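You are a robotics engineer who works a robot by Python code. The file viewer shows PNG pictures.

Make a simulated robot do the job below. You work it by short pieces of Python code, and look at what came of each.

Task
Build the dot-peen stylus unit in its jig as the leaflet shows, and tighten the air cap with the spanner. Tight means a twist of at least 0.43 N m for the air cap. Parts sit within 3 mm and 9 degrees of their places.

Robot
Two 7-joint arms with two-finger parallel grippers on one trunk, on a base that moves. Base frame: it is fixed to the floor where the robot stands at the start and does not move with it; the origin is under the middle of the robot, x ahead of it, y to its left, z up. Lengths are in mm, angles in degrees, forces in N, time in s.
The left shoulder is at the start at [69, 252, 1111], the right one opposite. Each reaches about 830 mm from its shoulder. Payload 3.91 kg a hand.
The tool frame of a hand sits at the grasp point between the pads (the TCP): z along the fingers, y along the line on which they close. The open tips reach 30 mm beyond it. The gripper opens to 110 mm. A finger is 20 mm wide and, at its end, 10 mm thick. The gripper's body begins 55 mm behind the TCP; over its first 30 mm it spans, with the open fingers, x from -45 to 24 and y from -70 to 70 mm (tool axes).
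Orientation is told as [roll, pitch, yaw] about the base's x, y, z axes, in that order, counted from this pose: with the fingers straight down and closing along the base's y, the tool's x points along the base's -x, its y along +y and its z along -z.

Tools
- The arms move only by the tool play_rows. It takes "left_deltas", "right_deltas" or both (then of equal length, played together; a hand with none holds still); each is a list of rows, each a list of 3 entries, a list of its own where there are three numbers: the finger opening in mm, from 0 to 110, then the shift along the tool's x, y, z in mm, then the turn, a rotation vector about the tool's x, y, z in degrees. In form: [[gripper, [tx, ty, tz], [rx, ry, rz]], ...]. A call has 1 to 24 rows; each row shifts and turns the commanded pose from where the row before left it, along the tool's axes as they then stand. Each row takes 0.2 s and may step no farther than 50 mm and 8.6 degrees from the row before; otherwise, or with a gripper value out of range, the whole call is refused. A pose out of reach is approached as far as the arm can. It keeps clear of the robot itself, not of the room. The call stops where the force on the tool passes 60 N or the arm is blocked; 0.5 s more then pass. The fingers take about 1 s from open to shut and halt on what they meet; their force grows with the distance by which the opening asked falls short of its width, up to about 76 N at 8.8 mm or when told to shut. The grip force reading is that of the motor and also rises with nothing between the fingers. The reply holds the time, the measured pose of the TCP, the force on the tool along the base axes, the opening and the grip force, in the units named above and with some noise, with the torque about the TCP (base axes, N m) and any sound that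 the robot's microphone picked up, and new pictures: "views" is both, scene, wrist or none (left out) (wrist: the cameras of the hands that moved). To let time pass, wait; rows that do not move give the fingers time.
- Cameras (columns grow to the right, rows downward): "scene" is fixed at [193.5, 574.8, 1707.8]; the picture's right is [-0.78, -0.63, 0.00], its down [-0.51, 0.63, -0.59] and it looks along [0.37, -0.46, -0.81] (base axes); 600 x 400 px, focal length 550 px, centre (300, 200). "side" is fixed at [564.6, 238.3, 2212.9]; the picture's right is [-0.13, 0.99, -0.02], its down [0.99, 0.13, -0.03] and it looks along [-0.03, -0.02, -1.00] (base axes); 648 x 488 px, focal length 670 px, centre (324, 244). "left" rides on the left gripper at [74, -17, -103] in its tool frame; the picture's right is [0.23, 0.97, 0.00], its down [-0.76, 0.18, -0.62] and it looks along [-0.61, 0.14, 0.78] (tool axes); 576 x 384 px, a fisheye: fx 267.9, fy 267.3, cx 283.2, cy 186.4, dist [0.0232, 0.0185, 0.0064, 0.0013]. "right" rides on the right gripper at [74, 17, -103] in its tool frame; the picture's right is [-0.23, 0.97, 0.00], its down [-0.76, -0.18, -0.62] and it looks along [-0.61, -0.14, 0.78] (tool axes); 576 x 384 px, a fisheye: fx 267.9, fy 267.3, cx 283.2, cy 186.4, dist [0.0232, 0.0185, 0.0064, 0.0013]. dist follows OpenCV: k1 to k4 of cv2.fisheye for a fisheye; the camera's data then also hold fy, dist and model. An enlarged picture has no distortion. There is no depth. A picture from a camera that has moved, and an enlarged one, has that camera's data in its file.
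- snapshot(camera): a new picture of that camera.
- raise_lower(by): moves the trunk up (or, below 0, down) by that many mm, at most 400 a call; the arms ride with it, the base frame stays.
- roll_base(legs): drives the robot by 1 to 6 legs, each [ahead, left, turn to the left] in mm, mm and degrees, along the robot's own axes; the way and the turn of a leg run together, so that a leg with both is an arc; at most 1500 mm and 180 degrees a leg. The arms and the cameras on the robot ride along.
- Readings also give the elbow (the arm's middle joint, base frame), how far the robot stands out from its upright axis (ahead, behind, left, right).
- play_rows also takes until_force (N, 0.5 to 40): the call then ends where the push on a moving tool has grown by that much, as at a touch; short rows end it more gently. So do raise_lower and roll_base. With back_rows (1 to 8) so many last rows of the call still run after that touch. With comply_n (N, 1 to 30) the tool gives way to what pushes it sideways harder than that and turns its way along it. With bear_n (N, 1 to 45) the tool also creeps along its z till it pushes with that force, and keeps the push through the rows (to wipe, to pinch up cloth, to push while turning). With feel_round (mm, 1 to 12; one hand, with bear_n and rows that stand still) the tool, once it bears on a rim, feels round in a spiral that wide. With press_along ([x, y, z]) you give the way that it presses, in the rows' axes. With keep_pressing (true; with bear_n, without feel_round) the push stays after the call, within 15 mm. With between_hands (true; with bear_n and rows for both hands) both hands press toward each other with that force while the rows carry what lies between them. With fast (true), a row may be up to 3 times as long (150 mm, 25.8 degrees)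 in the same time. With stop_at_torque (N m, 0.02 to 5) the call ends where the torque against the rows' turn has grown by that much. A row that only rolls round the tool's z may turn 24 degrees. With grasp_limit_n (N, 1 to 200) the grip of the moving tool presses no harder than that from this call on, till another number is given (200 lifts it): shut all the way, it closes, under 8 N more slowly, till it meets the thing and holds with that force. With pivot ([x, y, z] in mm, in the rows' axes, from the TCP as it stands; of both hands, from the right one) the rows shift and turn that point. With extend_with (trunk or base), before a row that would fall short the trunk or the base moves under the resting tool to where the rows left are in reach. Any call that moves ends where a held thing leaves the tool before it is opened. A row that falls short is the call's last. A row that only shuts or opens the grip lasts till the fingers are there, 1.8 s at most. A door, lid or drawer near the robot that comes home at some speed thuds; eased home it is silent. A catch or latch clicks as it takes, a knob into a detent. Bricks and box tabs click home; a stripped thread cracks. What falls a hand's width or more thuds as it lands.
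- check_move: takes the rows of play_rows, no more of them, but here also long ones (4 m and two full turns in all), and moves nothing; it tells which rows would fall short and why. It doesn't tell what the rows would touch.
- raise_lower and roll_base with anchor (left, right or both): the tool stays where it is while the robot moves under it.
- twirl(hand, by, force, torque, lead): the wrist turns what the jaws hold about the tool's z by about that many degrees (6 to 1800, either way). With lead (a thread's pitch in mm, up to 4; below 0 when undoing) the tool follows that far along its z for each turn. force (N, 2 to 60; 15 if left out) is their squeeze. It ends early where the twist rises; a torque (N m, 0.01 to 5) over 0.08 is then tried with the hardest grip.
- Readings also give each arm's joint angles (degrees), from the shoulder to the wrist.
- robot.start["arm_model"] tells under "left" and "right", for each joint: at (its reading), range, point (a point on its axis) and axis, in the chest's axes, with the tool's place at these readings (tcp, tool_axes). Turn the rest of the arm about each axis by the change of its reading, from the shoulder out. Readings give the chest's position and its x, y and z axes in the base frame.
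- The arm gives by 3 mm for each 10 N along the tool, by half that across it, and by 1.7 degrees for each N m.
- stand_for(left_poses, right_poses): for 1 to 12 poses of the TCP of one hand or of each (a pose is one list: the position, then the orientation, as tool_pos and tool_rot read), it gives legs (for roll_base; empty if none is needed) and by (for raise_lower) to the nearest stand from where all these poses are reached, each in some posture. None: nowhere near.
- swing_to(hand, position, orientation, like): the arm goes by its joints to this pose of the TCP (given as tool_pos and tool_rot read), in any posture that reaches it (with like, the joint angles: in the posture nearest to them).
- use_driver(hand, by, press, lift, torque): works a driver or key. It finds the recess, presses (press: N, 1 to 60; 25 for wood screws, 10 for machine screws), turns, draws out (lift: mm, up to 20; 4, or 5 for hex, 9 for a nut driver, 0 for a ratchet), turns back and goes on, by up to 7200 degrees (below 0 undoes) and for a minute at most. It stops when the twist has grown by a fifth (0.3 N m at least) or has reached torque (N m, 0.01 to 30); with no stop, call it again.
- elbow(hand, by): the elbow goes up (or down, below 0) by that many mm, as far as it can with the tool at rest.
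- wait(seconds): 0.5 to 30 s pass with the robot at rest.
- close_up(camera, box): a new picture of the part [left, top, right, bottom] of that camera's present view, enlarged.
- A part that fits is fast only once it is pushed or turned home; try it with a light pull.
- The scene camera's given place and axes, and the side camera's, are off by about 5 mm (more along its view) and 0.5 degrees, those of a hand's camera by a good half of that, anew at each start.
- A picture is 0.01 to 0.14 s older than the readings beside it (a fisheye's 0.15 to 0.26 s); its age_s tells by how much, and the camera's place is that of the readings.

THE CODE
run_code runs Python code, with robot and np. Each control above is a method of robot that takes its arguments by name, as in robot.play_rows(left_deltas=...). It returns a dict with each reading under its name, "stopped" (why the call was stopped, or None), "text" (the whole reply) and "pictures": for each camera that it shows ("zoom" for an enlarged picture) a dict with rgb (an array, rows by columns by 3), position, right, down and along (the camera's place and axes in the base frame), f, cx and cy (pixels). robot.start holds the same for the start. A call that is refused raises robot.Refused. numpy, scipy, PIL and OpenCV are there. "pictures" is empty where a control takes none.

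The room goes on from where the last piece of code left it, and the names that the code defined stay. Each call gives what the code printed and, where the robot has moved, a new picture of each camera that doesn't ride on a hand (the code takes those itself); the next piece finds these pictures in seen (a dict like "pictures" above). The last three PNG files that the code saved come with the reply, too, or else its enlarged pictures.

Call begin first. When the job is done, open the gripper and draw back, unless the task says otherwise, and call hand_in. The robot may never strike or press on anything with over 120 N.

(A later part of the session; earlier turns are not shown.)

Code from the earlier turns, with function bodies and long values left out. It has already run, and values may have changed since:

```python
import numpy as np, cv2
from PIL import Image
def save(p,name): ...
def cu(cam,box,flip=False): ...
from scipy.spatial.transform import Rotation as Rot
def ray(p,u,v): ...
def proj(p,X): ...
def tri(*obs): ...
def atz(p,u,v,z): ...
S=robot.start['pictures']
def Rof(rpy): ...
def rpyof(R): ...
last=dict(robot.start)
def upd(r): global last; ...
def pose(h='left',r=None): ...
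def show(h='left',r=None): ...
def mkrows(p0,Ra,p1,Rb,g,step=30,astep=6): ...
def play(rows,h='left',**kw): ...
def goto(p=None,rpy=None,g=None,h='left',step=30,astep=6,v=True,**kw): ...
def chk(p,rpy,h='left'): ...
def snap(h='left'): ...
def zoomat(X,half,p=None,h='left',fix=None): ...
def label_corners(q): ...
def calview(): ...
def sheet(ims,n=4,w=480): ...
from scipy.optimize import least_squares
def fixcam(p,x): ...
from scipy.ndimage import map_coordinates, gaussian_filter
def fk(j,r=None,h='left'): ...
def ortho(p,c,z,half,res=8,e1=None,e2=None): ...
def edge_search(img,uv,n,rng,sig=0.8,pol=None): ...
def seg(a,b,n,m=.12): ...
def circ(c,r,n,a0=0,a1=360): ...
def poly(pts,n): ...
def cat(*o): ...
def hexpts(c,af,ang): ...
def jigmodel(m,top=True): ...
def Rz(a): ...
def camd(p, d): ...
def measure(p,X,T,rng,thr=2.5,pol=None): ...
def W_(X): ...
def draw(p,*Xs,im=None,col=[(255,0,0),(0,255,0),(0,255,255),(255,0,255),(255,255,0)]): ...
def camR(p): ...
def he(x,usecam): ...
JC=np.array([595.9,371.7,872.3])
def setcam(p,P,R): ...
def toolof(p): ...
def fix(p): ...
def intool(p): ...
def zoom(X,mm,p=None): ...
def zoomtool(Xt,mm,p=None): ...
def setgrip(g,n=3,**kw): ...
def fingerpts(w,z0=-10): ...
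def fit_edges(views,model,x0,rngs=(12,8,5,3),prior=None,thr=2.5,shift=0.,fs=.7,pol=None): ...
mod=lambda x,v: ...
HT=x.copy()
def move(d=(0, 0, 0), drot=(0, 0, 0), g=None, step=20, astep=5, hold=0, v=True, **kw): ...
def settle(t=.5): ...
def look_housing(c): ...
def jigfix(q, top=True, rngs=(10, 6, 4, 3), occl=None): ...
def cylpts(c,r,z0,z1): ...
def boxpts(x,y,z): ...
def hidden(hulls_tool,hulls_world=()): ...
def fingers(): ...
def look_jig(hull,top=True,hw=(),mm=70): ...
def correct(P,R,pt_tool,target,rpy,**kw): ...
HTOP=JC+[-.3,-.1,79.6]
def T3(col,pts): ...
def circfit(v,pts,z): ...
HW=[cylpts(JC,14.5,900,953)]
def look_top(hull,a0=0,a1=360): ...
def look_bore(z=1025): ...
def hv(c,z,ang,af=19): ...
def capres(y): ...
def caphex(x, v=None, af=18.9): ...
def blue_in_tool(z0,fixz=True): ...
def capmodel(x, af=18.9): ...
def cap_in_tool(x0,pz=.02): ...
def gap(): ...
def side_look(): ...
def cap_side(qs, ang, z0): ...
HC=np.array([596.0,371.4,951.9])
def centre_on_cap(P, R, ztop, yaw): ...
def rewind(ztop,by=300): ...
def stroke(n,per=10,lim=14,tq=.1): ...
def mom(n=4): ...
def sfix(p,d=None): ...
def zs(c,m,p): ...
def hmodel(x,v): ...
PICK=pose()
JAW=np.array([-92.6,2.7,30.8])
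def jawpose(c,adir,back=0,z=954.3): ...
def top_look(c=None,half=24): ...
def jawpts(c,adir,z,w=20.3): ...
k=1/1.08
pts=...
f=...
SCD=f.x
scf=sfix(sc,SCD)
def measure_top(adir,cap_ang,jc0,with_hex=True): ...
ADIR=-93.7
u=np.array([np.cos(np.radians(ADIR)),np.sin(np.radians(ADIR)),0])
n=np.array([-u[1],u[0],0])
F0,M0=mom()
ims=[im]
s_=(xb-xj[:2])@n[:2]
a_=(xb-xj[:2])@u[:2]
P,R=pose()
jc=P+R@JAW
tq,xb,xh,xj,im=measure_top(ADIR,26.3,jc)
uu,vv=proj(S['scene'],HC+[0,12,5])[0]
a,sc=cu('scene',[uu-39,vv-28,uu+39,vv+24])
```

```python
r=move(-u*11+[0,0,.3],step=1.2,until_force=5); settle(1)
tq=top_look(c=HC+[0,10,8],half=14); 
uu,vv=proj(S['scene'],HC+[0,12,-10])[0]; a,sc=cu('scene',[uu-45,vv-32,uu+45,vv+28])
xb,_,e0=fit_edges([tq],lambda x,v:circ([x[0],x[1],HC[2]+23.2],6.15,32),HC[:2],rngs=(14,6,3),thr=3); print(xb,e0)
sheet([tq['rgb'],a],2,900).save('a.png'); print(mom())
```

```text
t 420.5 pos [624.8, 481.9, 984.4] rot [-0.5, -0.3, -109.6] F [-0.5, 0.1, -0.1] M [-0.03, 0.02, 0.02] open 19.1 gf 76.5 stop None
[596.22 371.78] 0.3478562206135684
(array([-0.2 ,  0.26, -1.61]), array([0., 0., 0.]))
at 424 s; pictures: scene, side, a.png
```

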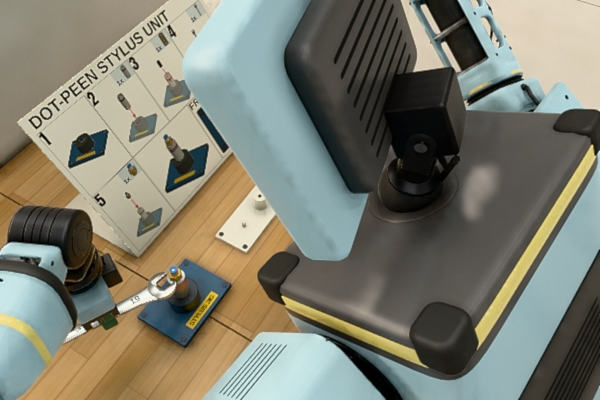

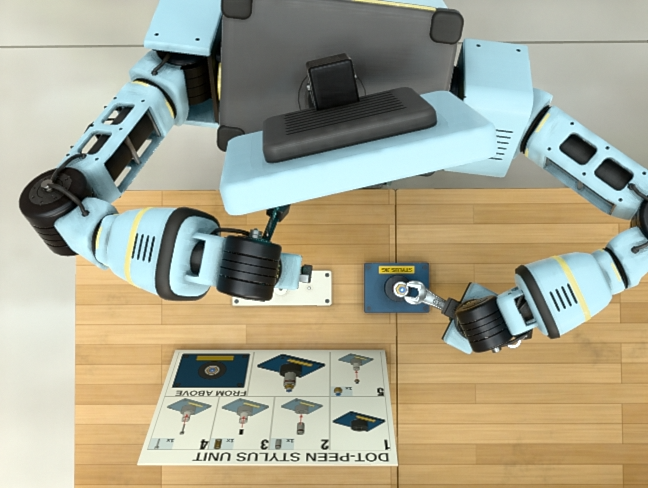

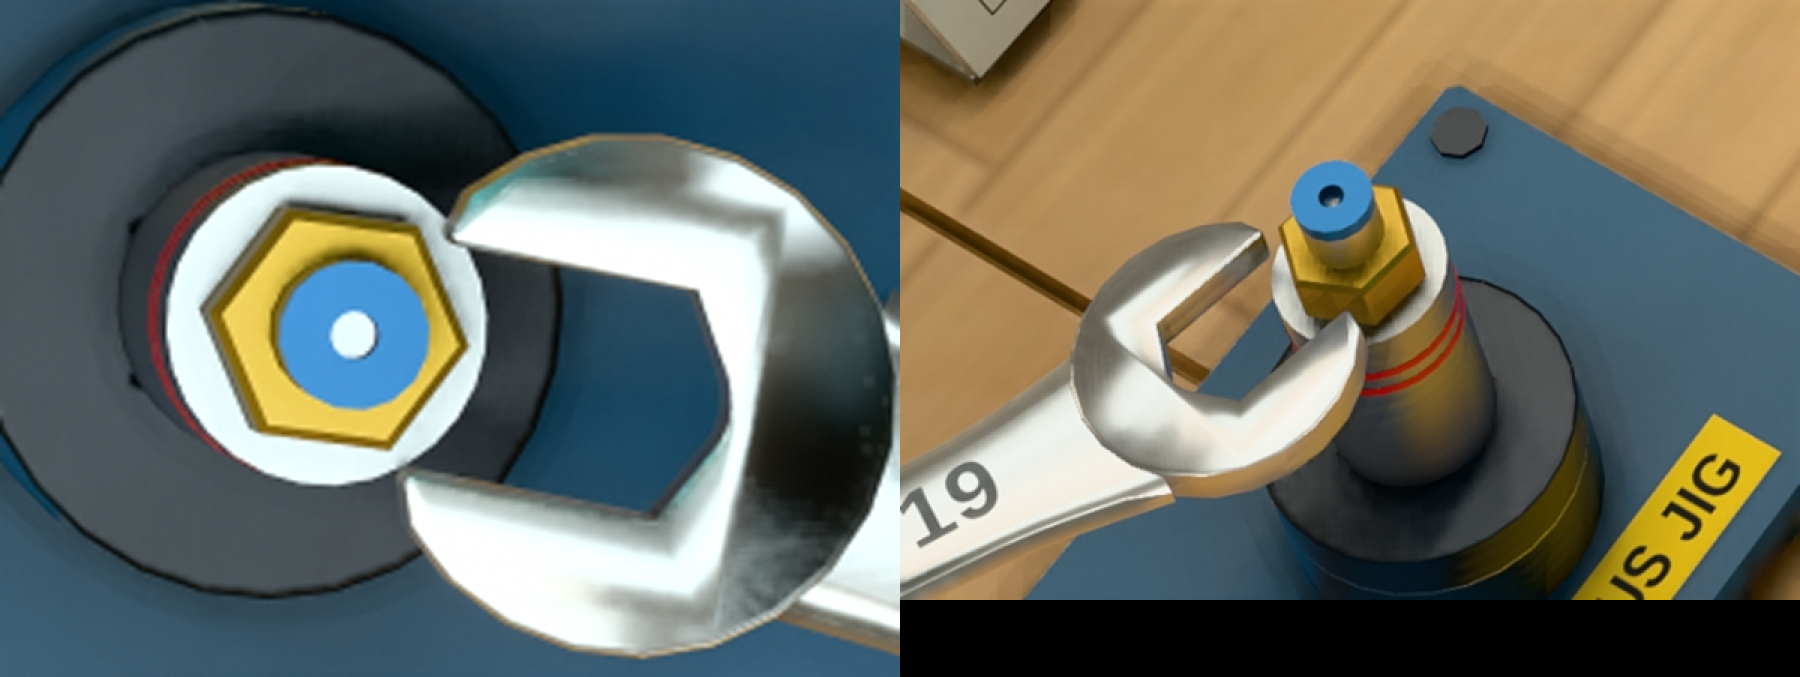

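```python
k=648/900
P,R=pose(); jc=P+R@JAW; zt=jc[2]+7; print(jc)
A1,A2,B1,B2,TH=[atz(tq,u_*k,v_*k,zt) for u_,v_ in[(456,240),(698,290),(408,474),(656,517),(730,407)]]
d=(A1-A2)/np.linalg.norm(A1-A2)+(B1-B2)/np.linalg.norm(B1-B2); adir=np.degrees(np.arctan2(d[1],d[0])); JOFF=adir-rpyof(R)[2]
uj=Rz(adir)@[1,0,0]; nj=Rz(adir)@[0,1,0]
mid=(A1+A2+B1+B2)/4; c0=mid+uj*((TH-mid)@uj+11.0)
print('dir',adir,'JOFF',JOFF,'centre',c0,'local',np.array([A1,A2,B1,B2,TH]-c0)@Rz(adir))
out=[(453,222),(470,185),(520,152),(590,137),(660,137),(725,152),(785,185),(403,490),(410,528),(445,580),(505,622),(570,648),(645,657),(720,640)]
OUT=np.array([atz(tq,u_*k,v_*k,zt) for u_,v_ in out]); OUT=(OUT-c0)@Rz(adir)
segs=[seg(OUT[i],OUT[i+1],4) for i in range(1,6)]+[seg(OUT[i+1],OUT[i],4) for i in range(8,13)]
OX,OT=cat(*segs)
# snap the outline to this picture's edges
uv,nn,w=measure(tq,OX@Rz(adir).T+c0,OT@Rz(adir).T,4)
OX=(np.array([atz(tq,*p_,zt) for p_ in uv])-c0)@Rz(adir)
JAW=R.T@(c0-[0,0,7]-P); print('JAW',JAW)
JL=np.array([A1,A2,TH,B2,B1]-c0)@Rz(adir)
def measure_top():
    P,R=pose(); jc=P+R@JAW; ad=rpyof(R)[2]+JOFF
    tq=top_look(c=(HC+[0,0,8]+jc)/2,half=15); 
    im=np.asarray(tq['rgb']).astype(float)
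    m=((im[...,2]>190)&(im[...,0]<130)&(im[...,2]-im[...,0]>100)).astype(np.uint8)
    cs,_=cv2.findContours(m,cv2.RETR_EXTERNAL,cv2.CHAIN_APPROX_NONE); c=max(cs,key=cv2.contourArea); Mo=cv2.moments(c)
    xb=atz(tq,Mo['m10']/Mo['m00']+.5,Mo['m01']/Mo['m00']+.5,HC[2]+23.2)[:2]
    best=None
    for a0 in range(0,60,6):
        X,T=poly(hexpts([*xb,HC[2]+11.8],17,a0),6); tq['fl']=im
        uv=proj(tq,X); t=proj(tq,X+T*.1)-uv; t/=np.linalg.norm(t,axis=1)[:,None]
        sc_=edge_search(im,uv,np.c_[t[:,1],-t[:,0]],2.)[1].sum()
    # hex angle from the six-fold term of the brass outline
    hsv=cv2.cvtColor(im.astype(np.uint8),cv2.COLOR_RGB2HSV); br=((hsv[...,0]>15)&(hsv[...,0]<32)&(hsv[...,1]>120)&(hsv[...,2]>185)).astype(np.float32)
    an=np.radians(np.arange(0,360,2.)); rr=np.arange(7.6,11,.1)
    G=np.array([[xb[0]+r_*np.cos(a_),xb[1]+r_*np.sin(a_),HC[2]+11.8] for a_ in an for r_ in rr]); uv=proj(tq,G)-.5
    prof=map_coordinates(br,[uv[:,1],uv[:,0]],order=1).reshape(len(an),-1).sum(1)
    ah=np.degrees(np.angle((prof*np.exp(6j*an)).sum()))/6%60
    jm=lambda x,v:(OX@Rz(ad).T+[x[0],x[1],jc[2]+7],OT@Rz(ad).T)
    xj,_,e=fit_edges([tq],jm,jc[:2],rngs=(20,10,5,3),thr=6,prior=[3,3],pol=POL)
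    u=Rz(ad)@[1,0,0]; n=Rz(ad)@[0,1,0]; dd=np.r_[xb-xj,0]
    da=(ah-ad+30)%60-30
    print('cap',xb,'hex %.1f jaw %.1f diff %.1f | cap ahead %.2f side %.2f | jaw underside over rim %.1f'%(ah,ad,da,dd@u,dd@n,jc[2]-HC[2]),'fit-reading',xj-jc[:2],'err %.2f'%e)
    return dict(tq=tq,xb=xb,ah=ah,ad=ad,da=da,d=dd,u=u,n=n,jc=np.r_[xj,jc[2]],im=draw(tq,jm(xj,0)[0],JL@Rz(ad).T+[*xj,jc[2]+7],hexpts([*xb,HC[2]+10.8],19,ah)))
X_=OX@Rz(adir).T+c0; uv=proj(tq,X_); t=proj(tq,X_+(OT@Rz(adir).T)*.1)-uv; t/=np.linalg.norm(t,axis=1)[:,None]; nn=np.c_[t[:,1],-t[:,0]]
sg=np.sign(((uv-proj(tq,c0))*nn).sum(1)); print(sg.sum())
POL=[-1*sg[0],-1*sg[0],-.5*sg[0]]
m1=measure_top()
move([0,0,965.8-jc[2]],step=3); settle()
m2=measure_top()
sheet([m1['im'],m2['im']],2,648).save('a.png')
```

```text
[596.04 393.56 954.21]
dir -94.01891554928987 JOFF 15.681084450710117 centre [598.49 394.09 961.21] local [[ 14.08 -10.     0.  ]
 [ -6.59  -9.67   0.  ]
 [ 14.46  10.01   0.  ]
 [ -6.59   9.67   0.  ]
 [-11.    -0.54   0.  ]]
JAW [-91.28   4.83  30.78]
40.0
cap [596.13 371.71] hex 29.9 jaw -94.0 diff 3.9 | cap ahead 22.61 side -0.87 | jaw underside over rim 2.3 fit-reading [0.1  0.11] err 0.18
t 424.6 pos [626.4, 481.9, 994.9] rot [-0.3, -0.2, -109.7] F [0.6, 0.7, -2.8] M [-0.03, -0.01, 0.02] open 19.1 gf 76.3 stop None
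cap [596.12 371.72] hex 30.2 jaw -94.0 diff 4.2 | cap ahead 23.31 side -1.40 | jaw underside over rim 12.3 fit-reading [-0.83  0.58] err 0.20
at 425 s; pictures: scene, side, a.png
```

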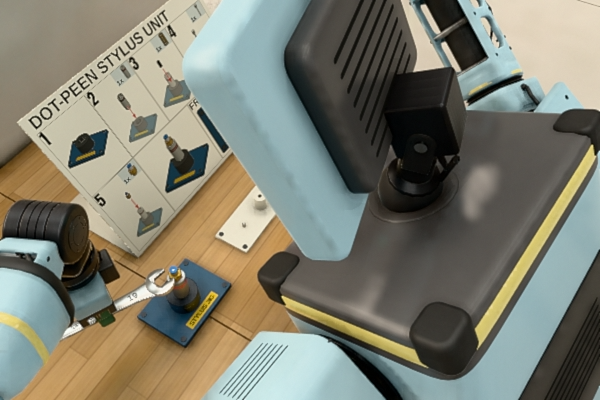

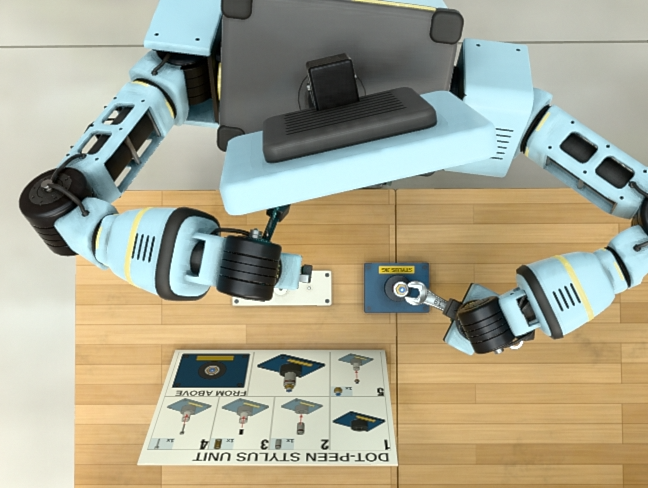

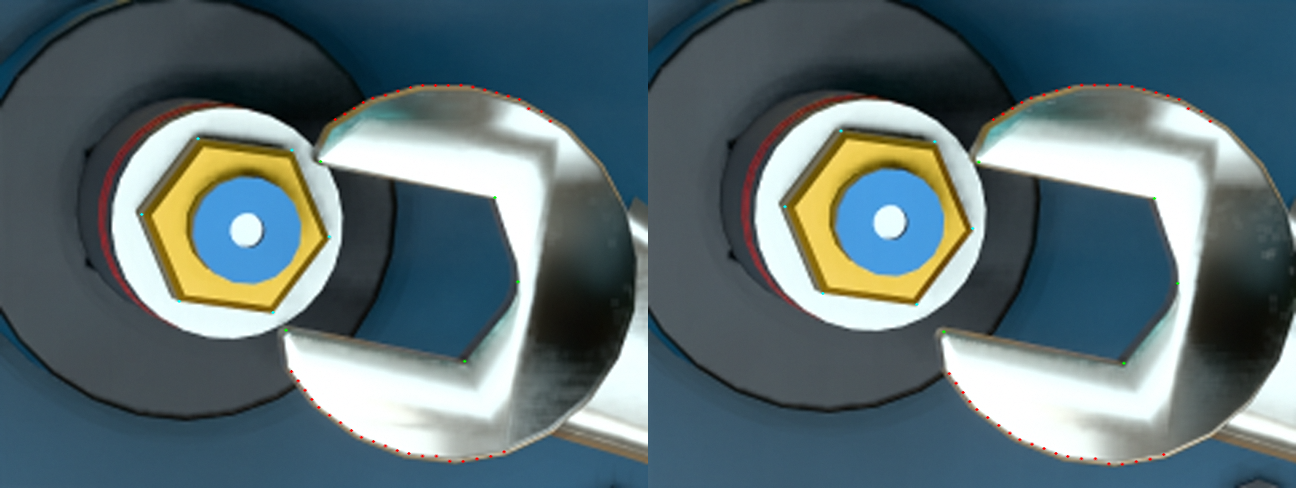

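```python
def jawmove(d,dyaw=0,level=False,**kw):
    P,R=pose(); y=rpyof(R)
    Rd=Rof([0,0,y[2]+dyaw]) if level else Rz(dyaw)@R
    return move(P+R@JAW+np.array(d,float)-Rd@JAW-P,np.degrees(Rot.from_matrix(Rd@R.T).as_rotvec()),**kw)
m=m2
jawmove([0,0,966.6-m['jc'][2]],m['da'],level=True,step=3,astep=1.5); settle()
m=measure_top()
for i in range(6):
    d=m['d']-m['u']*2.0
    if abs(d@m['n'])<.3 and abs(d@m['u'])<.9 and abs(m['da'])<1.2: break
    r=jawmove(d*(1 if i==0 else .8)+[0,0,.7*(966.4-m['jc'][2])],m['da'] if (abs(m['da'])>1.2 and i==0) else 0,step=2.5,astep=1.5,until_force=2.5); settle()
    m=measure_top()
    if i>=0: m['da']=0 if abs(m['da'])<6 else m['da']
    if r['stopped']: break
uu,vv=proj(S['scene'],HC+[0,12,-5])[0]; a,sc=cu('scene',[uu-45,vv-32,uu+45,vv+28])
sheet([m['im'],a],2,700).save('a.png')
```

```text
t 426.0 pos [619.8, 482.6, 999.3] rot [-0.1, 0.1, -105.7] F [0.0, -0.2, -1.8] M [0.0, -0.02, 0.0] open 19.1 gf 76.5 stop None
cap [596.13 371.72] hex 30.0 jaw -90.0 diff 0.0 | cap ahead 22.95 side -2.89 | jaw underside over rim 16.2 fit-reading [-0.79  1.37] err 0.49
t 428.7 pos [617.2, 462.8, 996.5] rot [-0.2, 0.1, -105.7] F [-0.2, 0.2, -2.5] M [0.02, 0.02, 0.01] open 19.1 gf 76.2 stop None
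cap [596.13 371.74] hex 29.4 jaw -90.0 diff -0.6 | cap ahead 2.23 side 0.04 | jaw underside over rim 13.6 fit-reading [-0.96  0.27] err 0.27
at 429 s; pictures: scene, side, a.png
```

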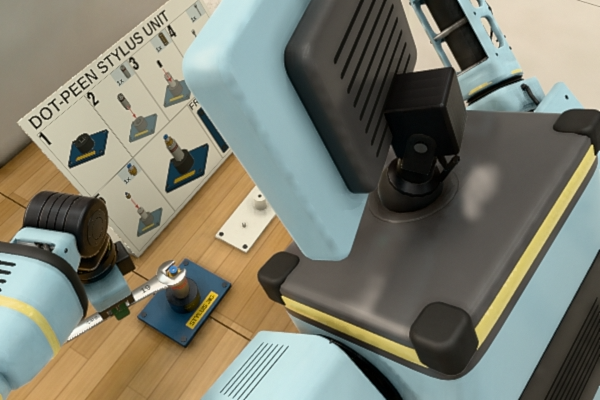

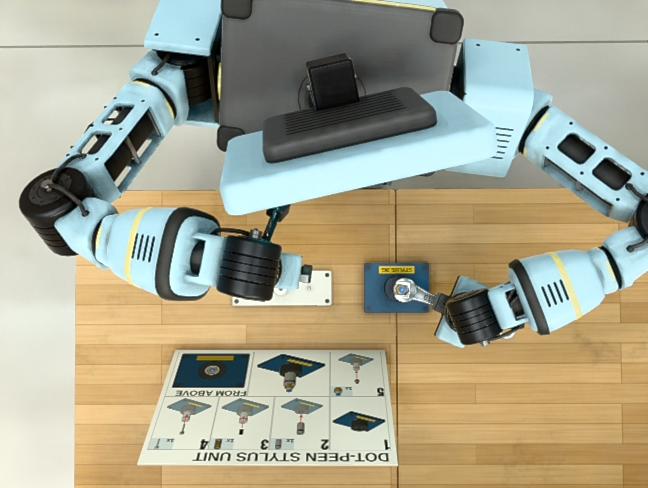

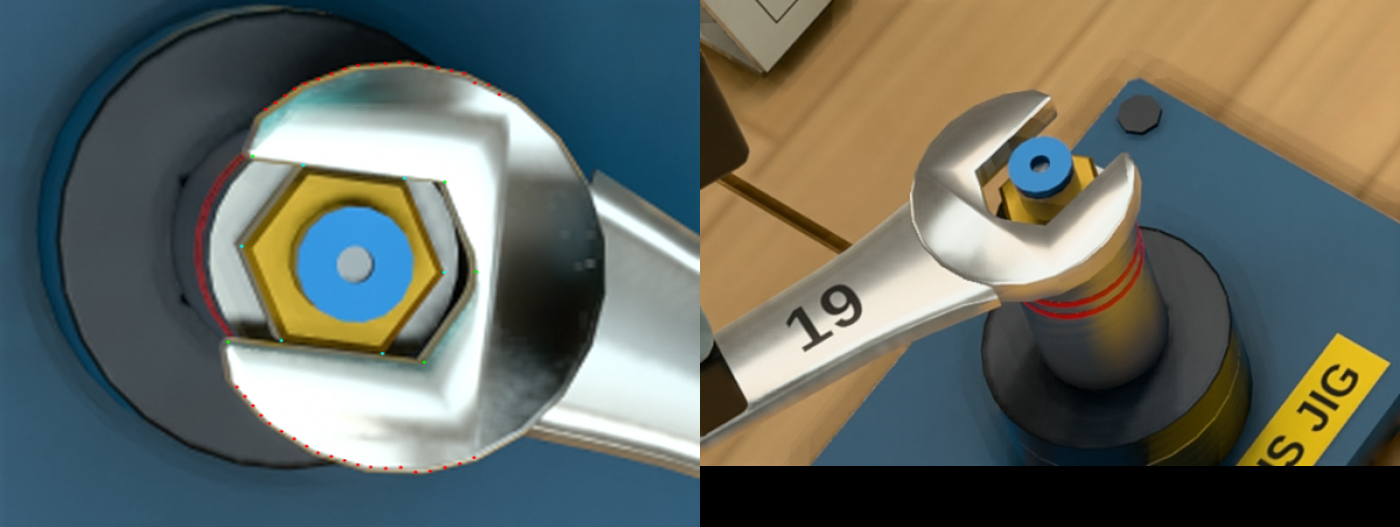

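```python
F0,M0=mom(6); print(F0,M0)
r=move([0,0,-11.5],step=.8,until_force=2); settle()
m=measure_top(); print(mom())
def scene_look():
    uu,vv=proj(S['scene'],HC+[0,12,-5])[0]; return cu('scene',[uu-45,vv-32,uu+45,vv+28])[0]
sheet([m['im'],scene_look()],2,700).save('a.png')
```

```text
[-0.08 -0.08 -1.67] [ 0.    0.01 -0.  ]
t 435.4 pos [616.5, 462.7, 986.7] rot [-0.2, 0.0, -105.5] F [0.6, 0.1, -1.4] M [-0.02, -0.02, 0.01] open 19.1 gf 76.2 stop None
cap [596.06 371.76] hex 29.2 jaw -89.9 diff -0.9 | cap ahead 2.09 side 0.01 | jaw underside over rim 3.3 fit-reading [-0.57  0.28] err 0.28
(array([ 0.73,  0.06, -1.62]), array([ 0.  , -0.  ,  0.02]))
at 438 s; pictures: scene, side, a.png
```

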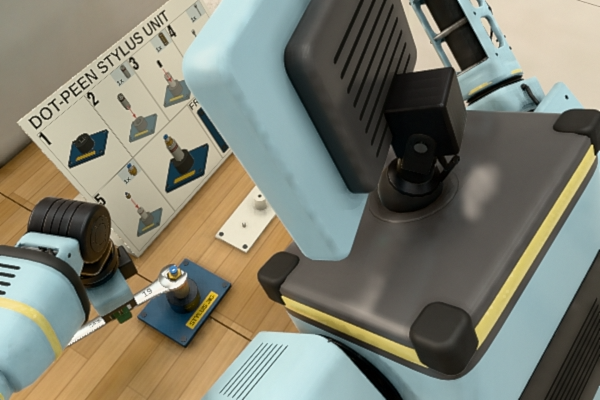

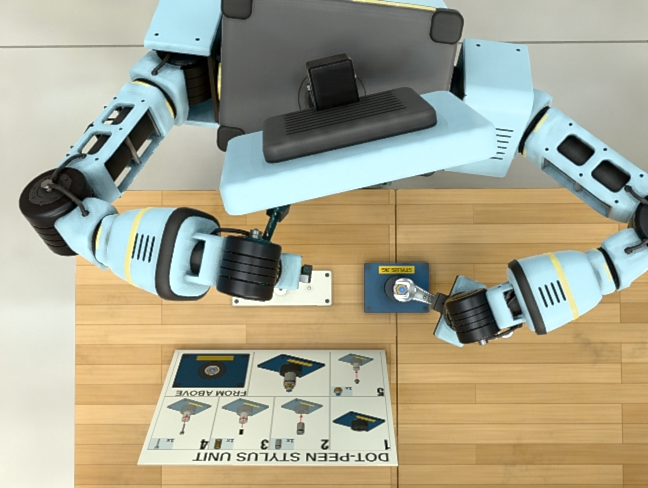

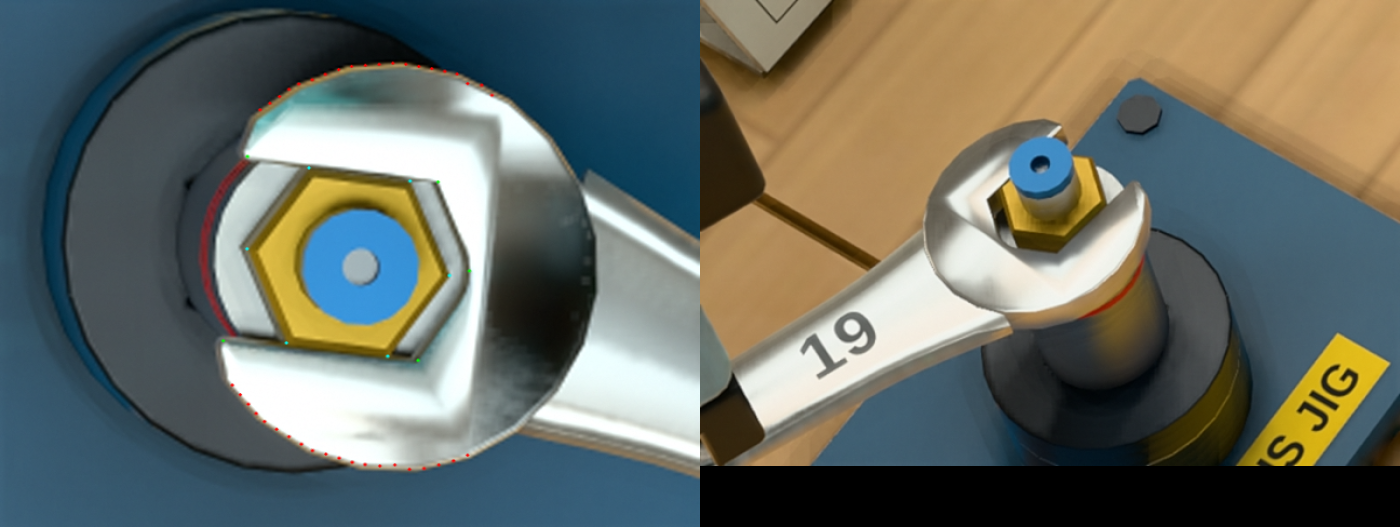

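```python
move(m['u']*.9+[0,0,-.9],step=1); settle(); m=measure_top()
PIV=JAW+Rof([0,0,0]).T@(Rz(JOFF)@np.array([m['d']@m['u'],m['d']@m['n'],0])); print('pivot',PIV)
def twist(n=4):
    F,M=mom(n); P,R=pose(); rr=-(R@PIV); F=F-np.array([0,0,-1.7])
    return M[2]+rr[0]*F[1]/1000-rr[1]*F[0]/1000,F,M
def swing(a,n=1,**kw):
    r=play([[0,[0,0,0],[0,0,a/n]]]*n,pivot=PIV.tolist(),**kw)
    snd=[l for l in r['text'].split('\n') if not l.startswith(('left','right','chest','trunk','robot','stands','clock'))]
    if snd or r['stopped']: print(snd,r['stopped'])
    return r
log=[]
for i in range(10):
    swing(1.5,2); t,F,M=twist(3); log.append((last['left_tool_rot'][2],t))
    print('yaw',last['left_tool_rot'],'twist %.3f'%t,F,M)
    if t>.2 or np.hypot(*F[:2])>5: break
m=measure_top()
sheet([m['im'],scene_look()],2,700).save('a.png')
```

```text
t 438.4 pos [617.3, 462.1, 986.5] rot [-0.2, 0.1, -105.5] F [0.5, -0.3, -1.5] M [0.01, 0.0, 0.03] open 19.1 gf 75.8 stop None
cap [595.29 371.54] hex 29.4 jaw -89.9 diff -0.7 | cap ahead 1.81 side -0.21 | jaw underside over rim 2.4 fit-reading [-0.91 -0.02] err 0.37
pivot [-93.07   5.11  30.78]
yaw [0.0, 0.1, -106.8] twist 0.013 [ 0.39  0.07 -0.18] [ 0.01 -0.02  0.05]
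yaw [0.0, 0.1, -108.5] twist 0.002 [ 0.46  0.13 -0.23] [ 0.03 -0.01  0.04]
yaw [0.0, -0.1, -110.1] twist 0.033 [ 0.29 -0.41  0.87] [-0.08 -0.01  0.07]
yaw [0.3, 0.0, -111.2] twist 0.173 [1.27 1.01 1.22] [-0.08  0.08  0.26]
yaw [0.2, -0.2, -112.5] twist 0.165 [ 1.03 -0.79  0.98] [-0.08  0.03  0.28]
yaw [0.1, 0.1, -114.6] twist 0.198 [ 0.49 -0.97 -0.72] [ 0.01 -0.03  0.27]
yaw [0.0, 0.2, -116.0] twist 0.268 [ 0.33 -1.11 -0.45] [ 0.02 -0.01  0.34]
cap [591.65 371.53] hex 0.2 jaw -100.3 diff -19.5 | cap ahead 2.63 side -4.39 | jaw underside over rim 3.2 fit-reading [-1.23  0.99] err 0.28
at 454 s; pictures: scene, side, a.png
```

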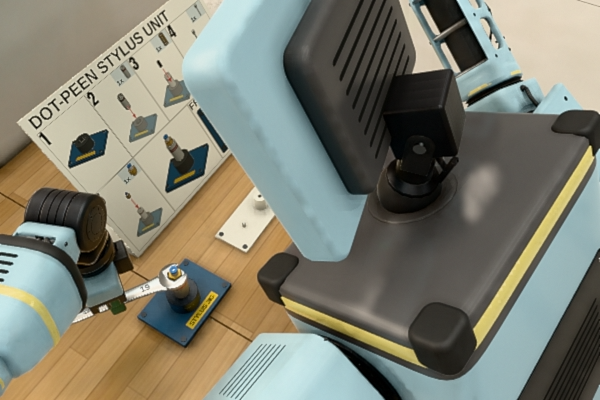

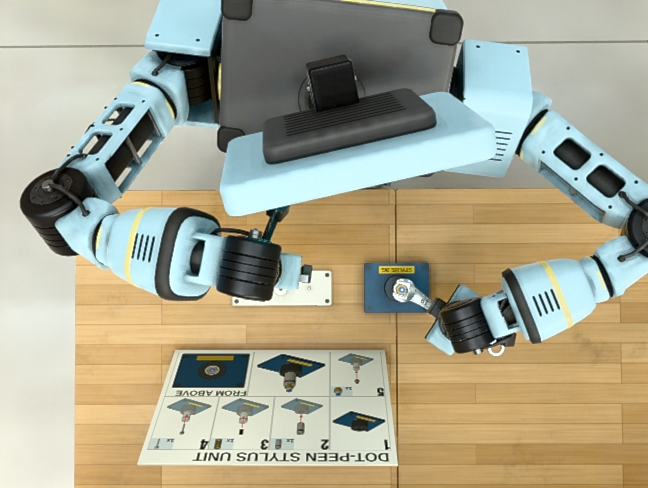

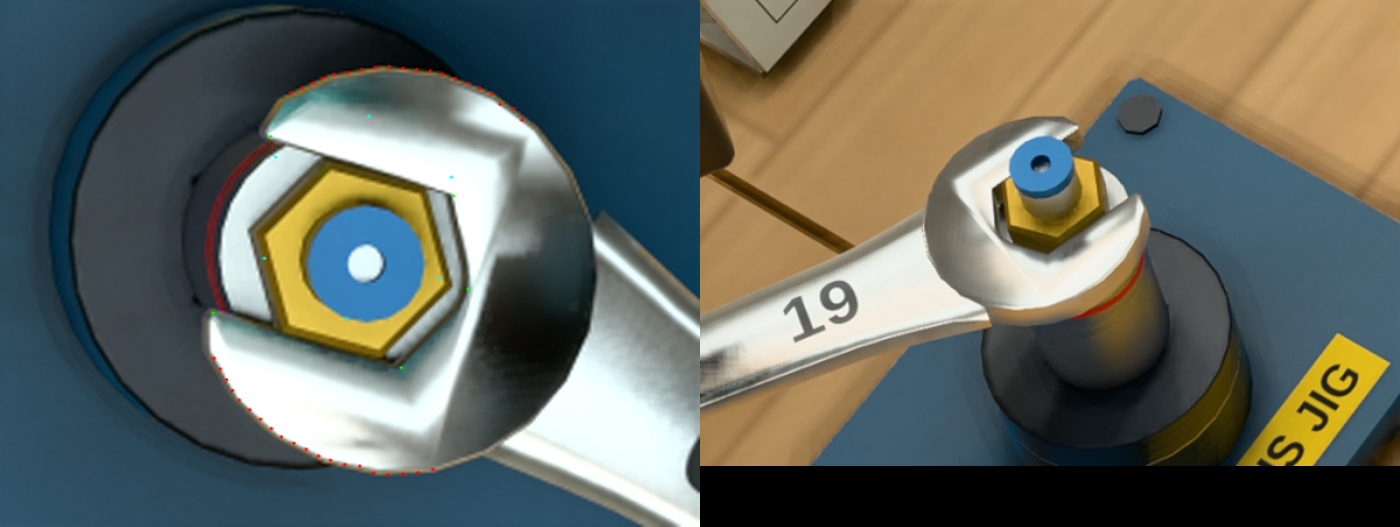

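```python
for i in range(14):
    swing(1.3,2); t,F,M=twist(4); log.append((last['left_tool_rot'][2],t))
    print('yaw',last['left_tool_rot'],'twist %.3f'%t,F,M,last['left_opening'])
    if t>.56 or np.hypot(*F[:2])>6 or t<log[-2][1]-.15: break
tq=top_look(c=HC+[0,0,8],half=15)
sheet([tq['rgb'],scene_look()],2,700).save('a.png')
```

```text
yaw [0.0, 0.4, -116.7] twist 0.379 [ 0.84  0.23 -0.72] [ 0.07 -0.03  0.44] 19.1
yaw [0.0, 0.4, -118.3] twist 0.415 [ 0.91  0.91 -0.6 ] [ 0.06 -0.03  0.45] 19.1
yaw [0.0, 0.2, -119.8] twist 0.437 [ 0.35  0.5  -0.45] [ 0.06 -0.08  0.45] 19.1
yaw [0.1, 0.1, -121.1] twist 0.485 [-0.17 -0.9  -0.9 ] [ 0.03 -0.06  0.51] 19.1
yaw [0.0, 0.4, -122.3] twist 0.547 [-0.05  0.45 -0.82] [ 0.07 -0.02  0.52] 19.1
yaw [0.1, -0.3, -123.9] twist 0.475 [ 0.64 -0.81  0.6 ] [-0.08 -0.    0.56] 19.1
yaw [0.1, -0.1, -125.2] twist 0.608 [0.08 1.1  1.24] [-0.04  0.07  0.56] 19.1
at 474 s; pictures: scene, side, a.png
```

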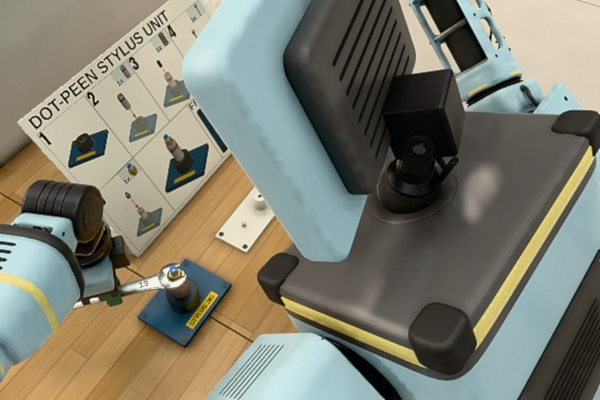

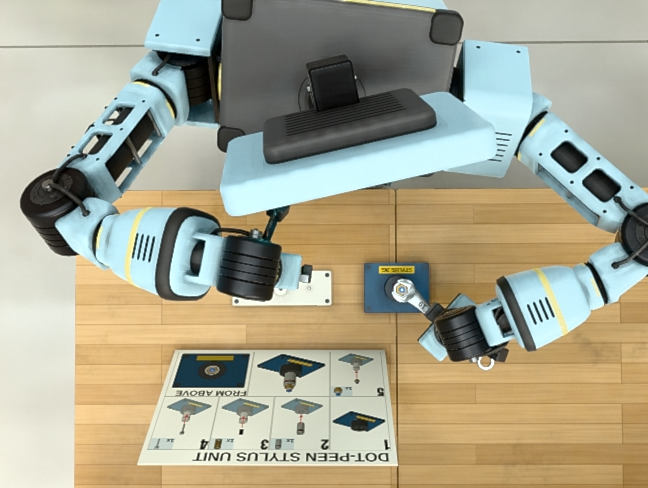

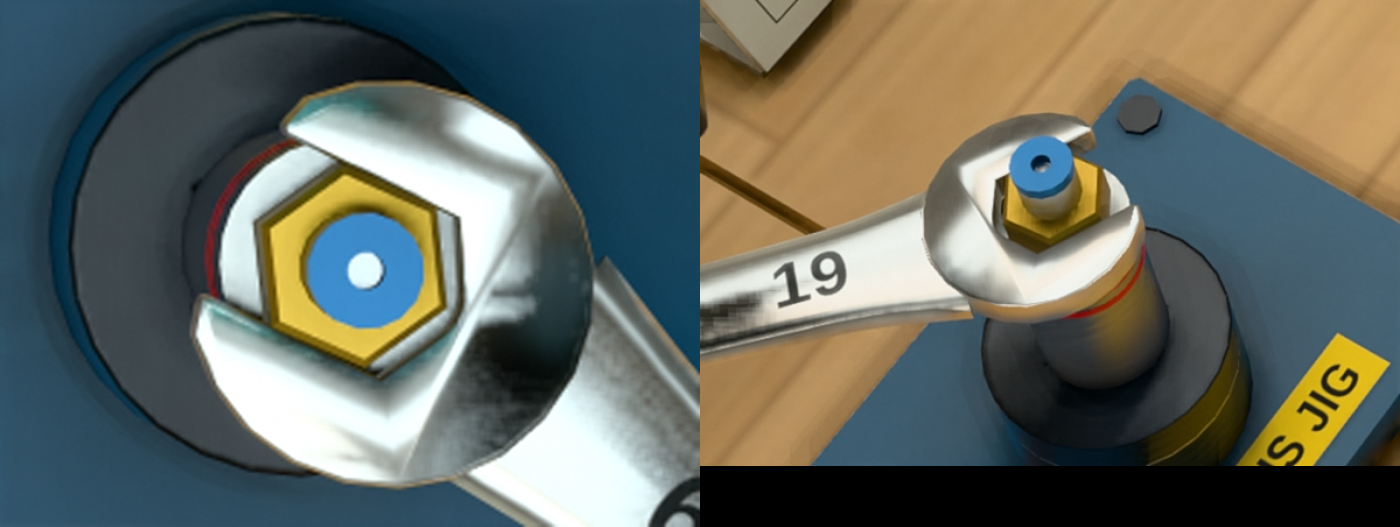

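```python
t,F,M=twist(12); print('twist %.3f'%t,F,M)
if t<.56:
    swing(1.3,2); t,F,M=twist(12); print('twist %.3f'%t,F,M,last['left_tool_rot'])
for i in range(6):
    swing(-.9,1); t,F,M=twist(3); print('yaw',last['left_tool_rot'],'twist %.3f'%t,F,M)
    if t<.05: break
tq=top_look(c=HC+[0,0,8],half=15)
sheet([tq['rgb'],scene_look()],2,700).save('a.png')
```

```text
twist 0.602 [0.1  1.13 0.97] [-0.06  0.05  0.55]
yaw [0.3, 0.3, -124.6] twist 0.112 [ 2.33 -1.02  0.62] [-0.07 -0.02  0.35]
yaw [0.1, 0.4, -124.1] twist 0.028 [ 0.83 -1.04 -0.03] [-0.03 -0.05  0.14]
at 484 s; pictures: scene, side, a.png
```

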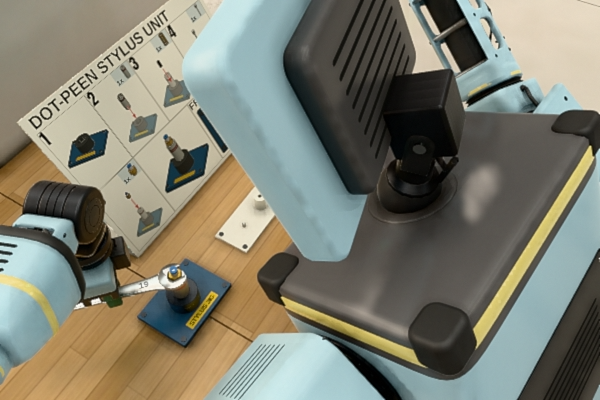

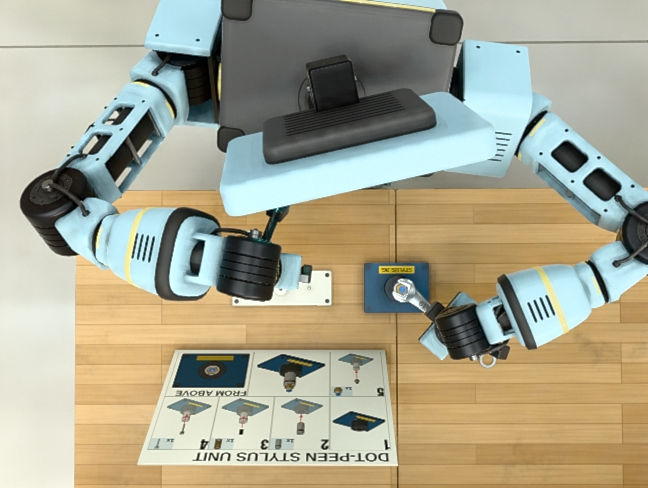

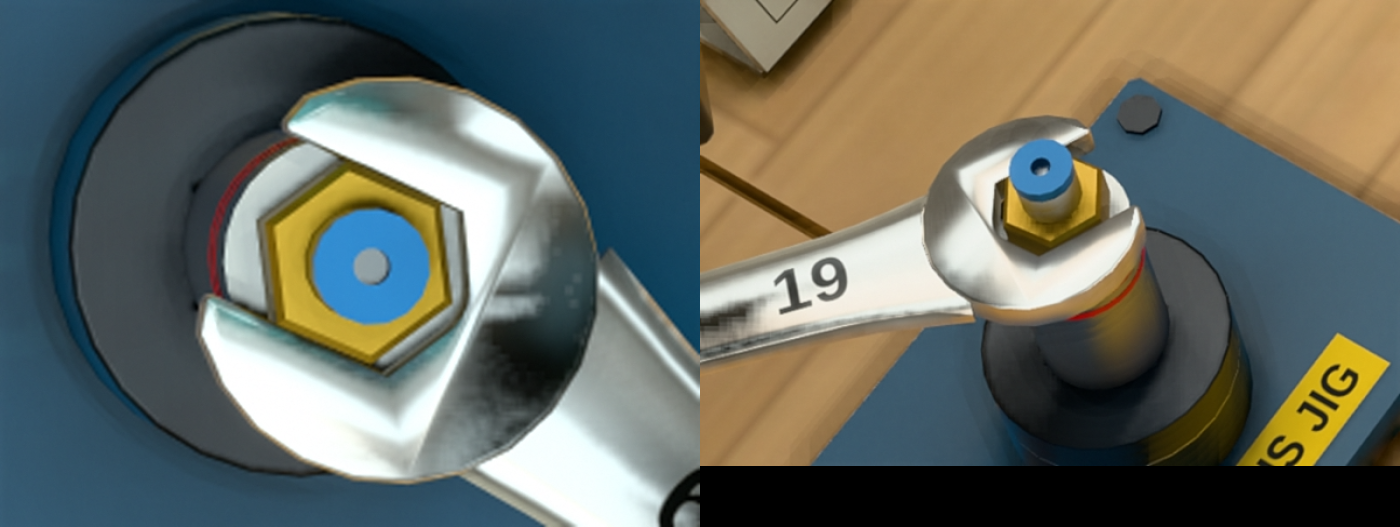

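```python
swing(-2.0,2); t,F,M=twist(4); print('twist %.3f'%t,F,M)
for i in range(3):
    if np.hypot(*F[:2])<.5: break
    move(np.r_[F[:2]/np.hypot(*F[:2])*.5,0],v=False); t,F,M=twist(4); print('twist %.3f'%t,F,M)
r=move([0,0,13],step=.8,until_force=1.8); t,F,M=twist(3); print('twist %.3f'%t,F,M)
tq=top_look(c=HC+[0,0,8],half=15)
sheet([tq['rgb'],scene_look()],2,700).save('a.png')
```

```text
twist 0.005 [ 0.59  0.02 -0.05] [-0.01 -0.01  0.05]
twist -0.014 [-0.12  0.14  0.01] [ 0.01  0.01 -0.03]
t 493.4 pos [639.9, 453.7, 1000.4] rot [0.3, 0.3, -121.2] F [-0.3, -0.1, -1.8] M [-0.03, 0.0, 0.03] open 19.1 gf 76.0 stop None
twist 0.006 [0.01 0.06 0.1 ] [-0. -0.  0.]
at 495 s; pictures: scene, side, a.png
```

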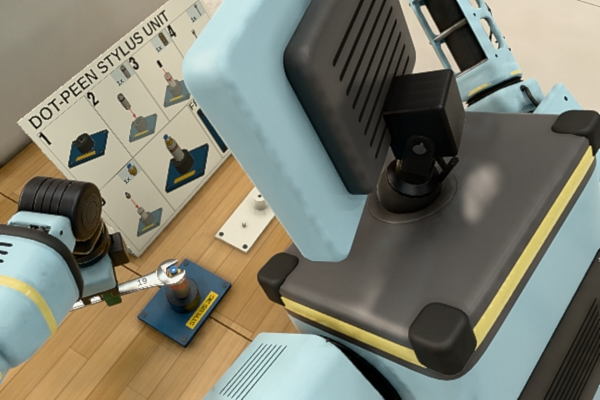

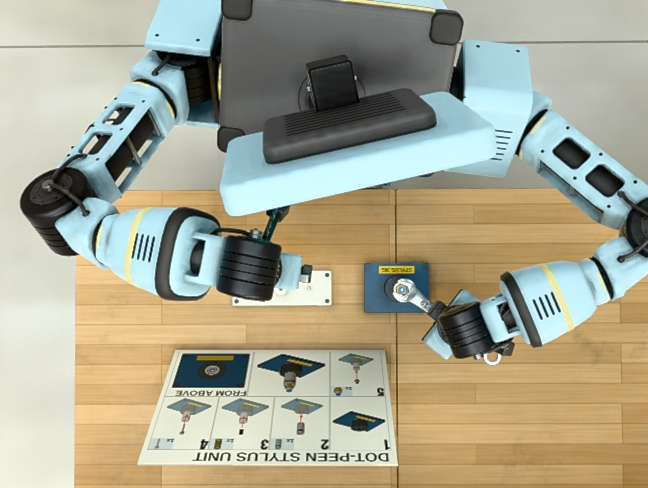

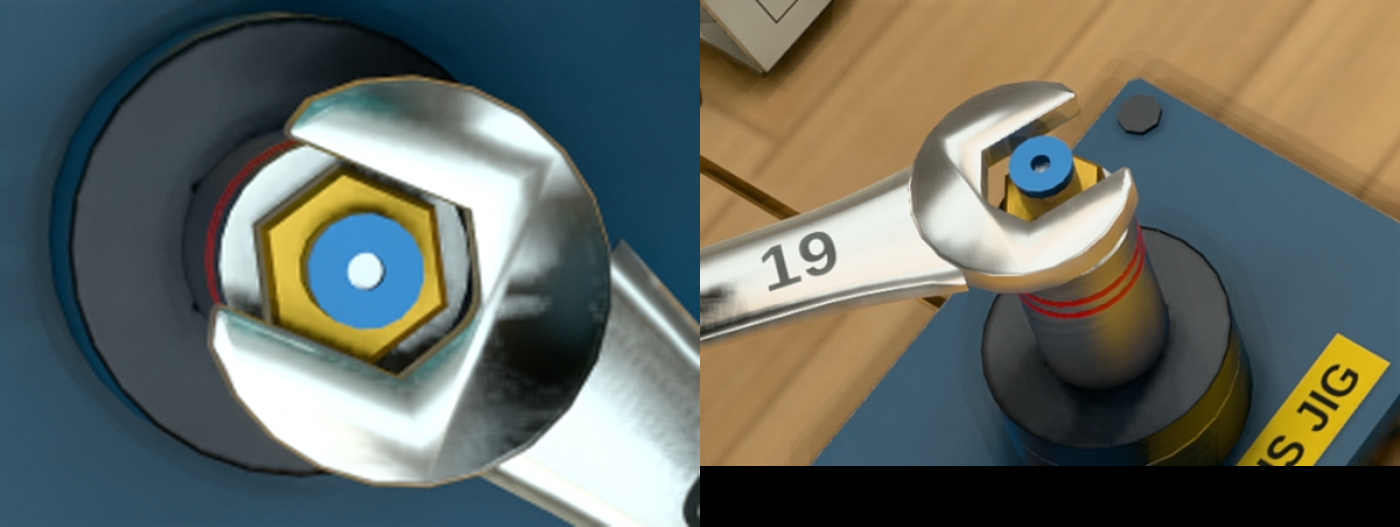

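```python
move([0,0,35],step=5)
goto([660,540,1035],[0,0,-110],step=15,astep=5)
goto([720,560,1030],[0,0,-60],step=15,astep=5)
goto([820,554,1000],[0,0,-12],step=15,astep=5)
goto([PICK[0][0],PICK[0][1],900],[0,0,-12],step=12)
r=move([0,0,-13],step=.8,until_force=2.5); print(mom(2))
sheet([zoomtool([0,0,27],40)['rgb'],cu('side',[425,345,525,480])[0]],2,576).save('a.png')
```

```text
t 496.8 pos [640.7, 453.5, 1033.5] rot [0.2, 0.3, -121.3] F [-0.7, -0.4, -1.8] M [0.0, 0.0, -0.03] open 19.1 gf 76.2 stop None
t 498.4 pos [658.8, 540.5, 1034.5] rot [-0.3, -0.1, -110.0] F [0.7, 0.5, -1.7] M [0.01, 0.03, 0.04] open 19.1 gf 75.7 stop None
t 501.0 pos [722.5, 559.9, 1031.3] rot [-0.2, 0.1, -60.0] F [-1.2, -0.2, -1.8] M [0.0, -0.04, 0.01] open 19.1 gf 76.4 stop None
t 503.5 pos [819.3, 553.0, 1001.0] rot [-0.1, -0.3, -12.1] F [-0.4, -0.1, -1.8] M [-0.01, 0.01, 0.02] open 19.1 gf 75.9 stop None
t 505.7 pos [832.9, 553.2, 899.5] rot [-0.1, -0.3, -12.2] F [-0.6, 0.5, -2.2] M [0.0, 0.01, -0.04] open 19.1 gf 76.1 stop None
t 508.7 pos [832.9, 552.3, 890.7] rot [0.1, -0.1, -12.1] F [-0.5, -0.2, 0.3] M [0.0, -0.05, 0.01] open 19.1 gf 76.5 stop stopped in row 13 (left hand): the force on the tool changed by as much as was asked; the commanded pose now lies on the row's line, as far along as the tool got
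(array([ 0.23, -0.24, -0.25]), array([-0.01, -0.05,  0.03]))
at 510 s; pictures: scene, side, a.png
```

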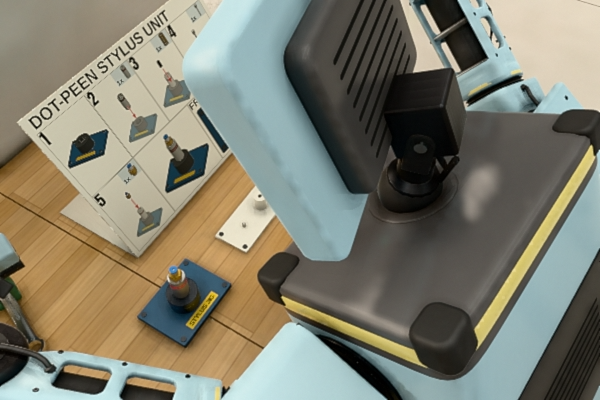

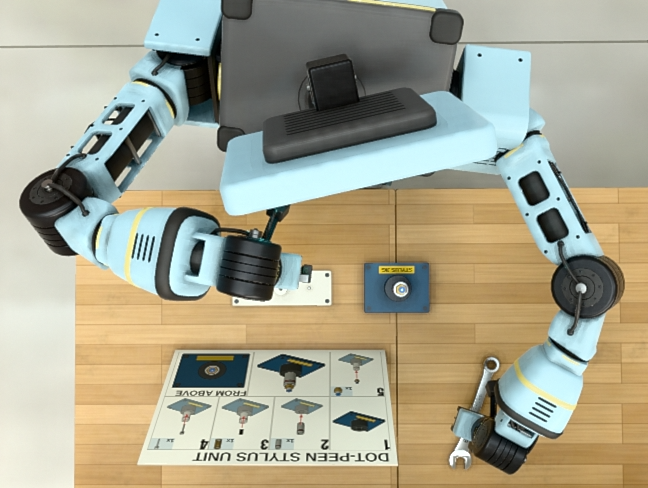

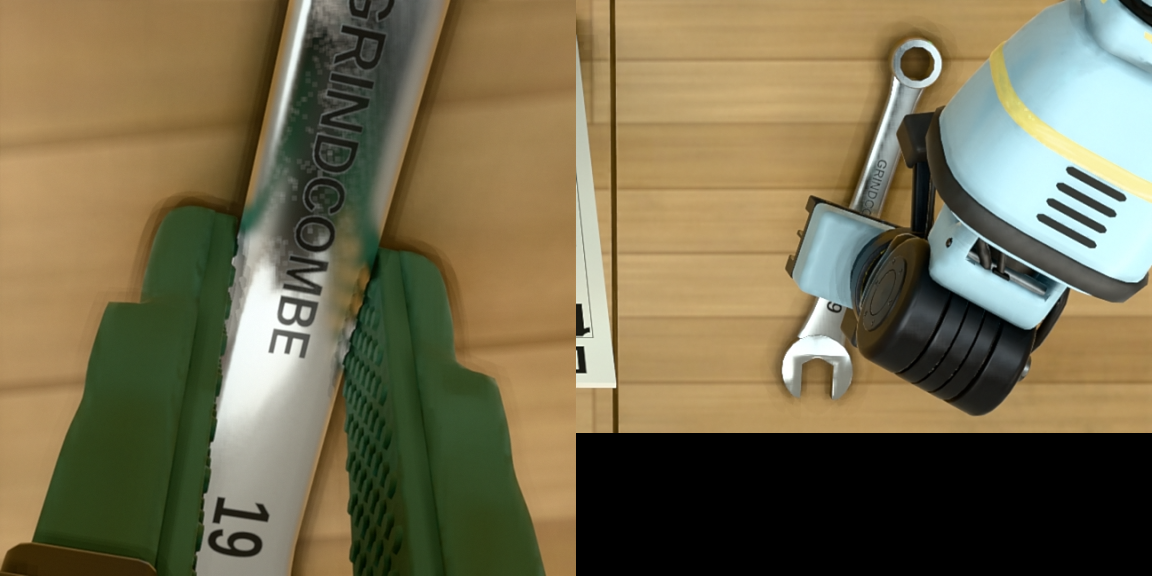

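```python
setgrip(45,5,grasp_limit_n=200)
move([0,0,30],step=6); goto([760,560,1060],[0,0,0],g=70,step=20)
r=upd(robot.roll_base(legs=[[-160,0,0],[0,-200,0]])); show(); print(r['robot x, y, heading'])
goto([596,371.5,1040],[0,0,7])
q,P,R=look_jig([],hw=HW+[cylpts(JC,11.5,953,980)])
q4=setcam(zoom(HTOP+[0,0,3],26),P,R)
x,_,er=fit_edges([q4],lambda x,v:circ(x,HT[3],40,187-75,187+75),HTOP,rngs=(12,6,3),thr=4,prior=[3,3,3]); print('housing top rel. jig',x-JC,er)
t=chk([525,363,1030],[0,-48,7]); print(t)
qs,qw=side_look()
goto([520,363,1050],[0,-48,7]); goto([470,400,1120],[0,0,0],g=110)
sheet([draw(q4,circ(HTOP,13.44,36)[0]),qs['rgb'][::-1,::-1],qw['rgb'][::-1,::-1]],3,576).save('a.png')
```

```text
t 511.3 pos [833.6, 552.2, 890.6] rot [0.1, -0.1, -12.1] F [0.6, -0.5, 0.2] M [-0.03, -0.02, 0.0] open 45.3 gf 0.0 stop None
t 512.7 pos [833.1, 553.5, 920.4] rot [0.1, -0.1, -12.1] F [0.1, 1.0, 0.0] M [-0.02, 0.01, -0.01] open 45.3 gf 0.0 stop None
t 514.8 pos [759.2, 559.2, 1061.0] rot [-0.1, -0.1, 0.0] F [0.6, 0.1, 0.1] M [-0.01, 0.01, -0.01] open 69.8 gf 0.1 stop None
t 518.3 pos [600.0, 360.4, 1060.8] rot [-0.2, -0.1, 0.0] F [0.0, 0.2, -0.9] M [-0.01, -0.01, 0.0] open 69.8 gf 0.1 stop None
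[40.0, 9.0, -0.3]
t 519.0 pos [595.9, 371.1, 1041.1] rot [0.0, -0.1, 7.1] F [0.2, 0.5, 0.3] M [0.0, 0.01, -0.02] open 69.8 gf 0.1 stop None
jig fix [ 0.47 -0.75 -0.28  0.04 -0.05  0.02] err 0.33 147 tool [ 596.06  370.02 1040.93] [-0.   -0.15  7.04]
housing top rel. jig [-0.43 -0.37 79.31] 0.19890679514388926
every row is in reach
t 522.2 pos [524.1, 362.8, 1028.7] rot [0.3, -47.8, 7.0] F [0.2, 1.3, -0.8] M [0.03, -0.01, -0.03] open 69.8 gf 0.1 stop None
t 523.3 pos [521.7, 364.7, 984.3] rot [-0.3, -48.0, 6.9] F [0.8, -0.4, 0.5] M [-0.02, 0.03, -0.01] open 69.8 gf 0.0 stop None
t 525.3 pos [520.3, 360.5, 1052.8] rot [0.2, -48.0, 6.9] F [-0.3, 0.9, -0.4] M [0.03, -0.01, 0.01] open 69.8 gf 0.0 stop None
t 527.6 pos [470.5, 400.3, 1119.3] rot [0.0, 0.0, 0.0] F [0.5, -0.8, -0.4] M [0.05, -0.01, -0.02] open 109.8 gf 0.0 stop None
at 528 s; pictures: scene, side, a.png
```

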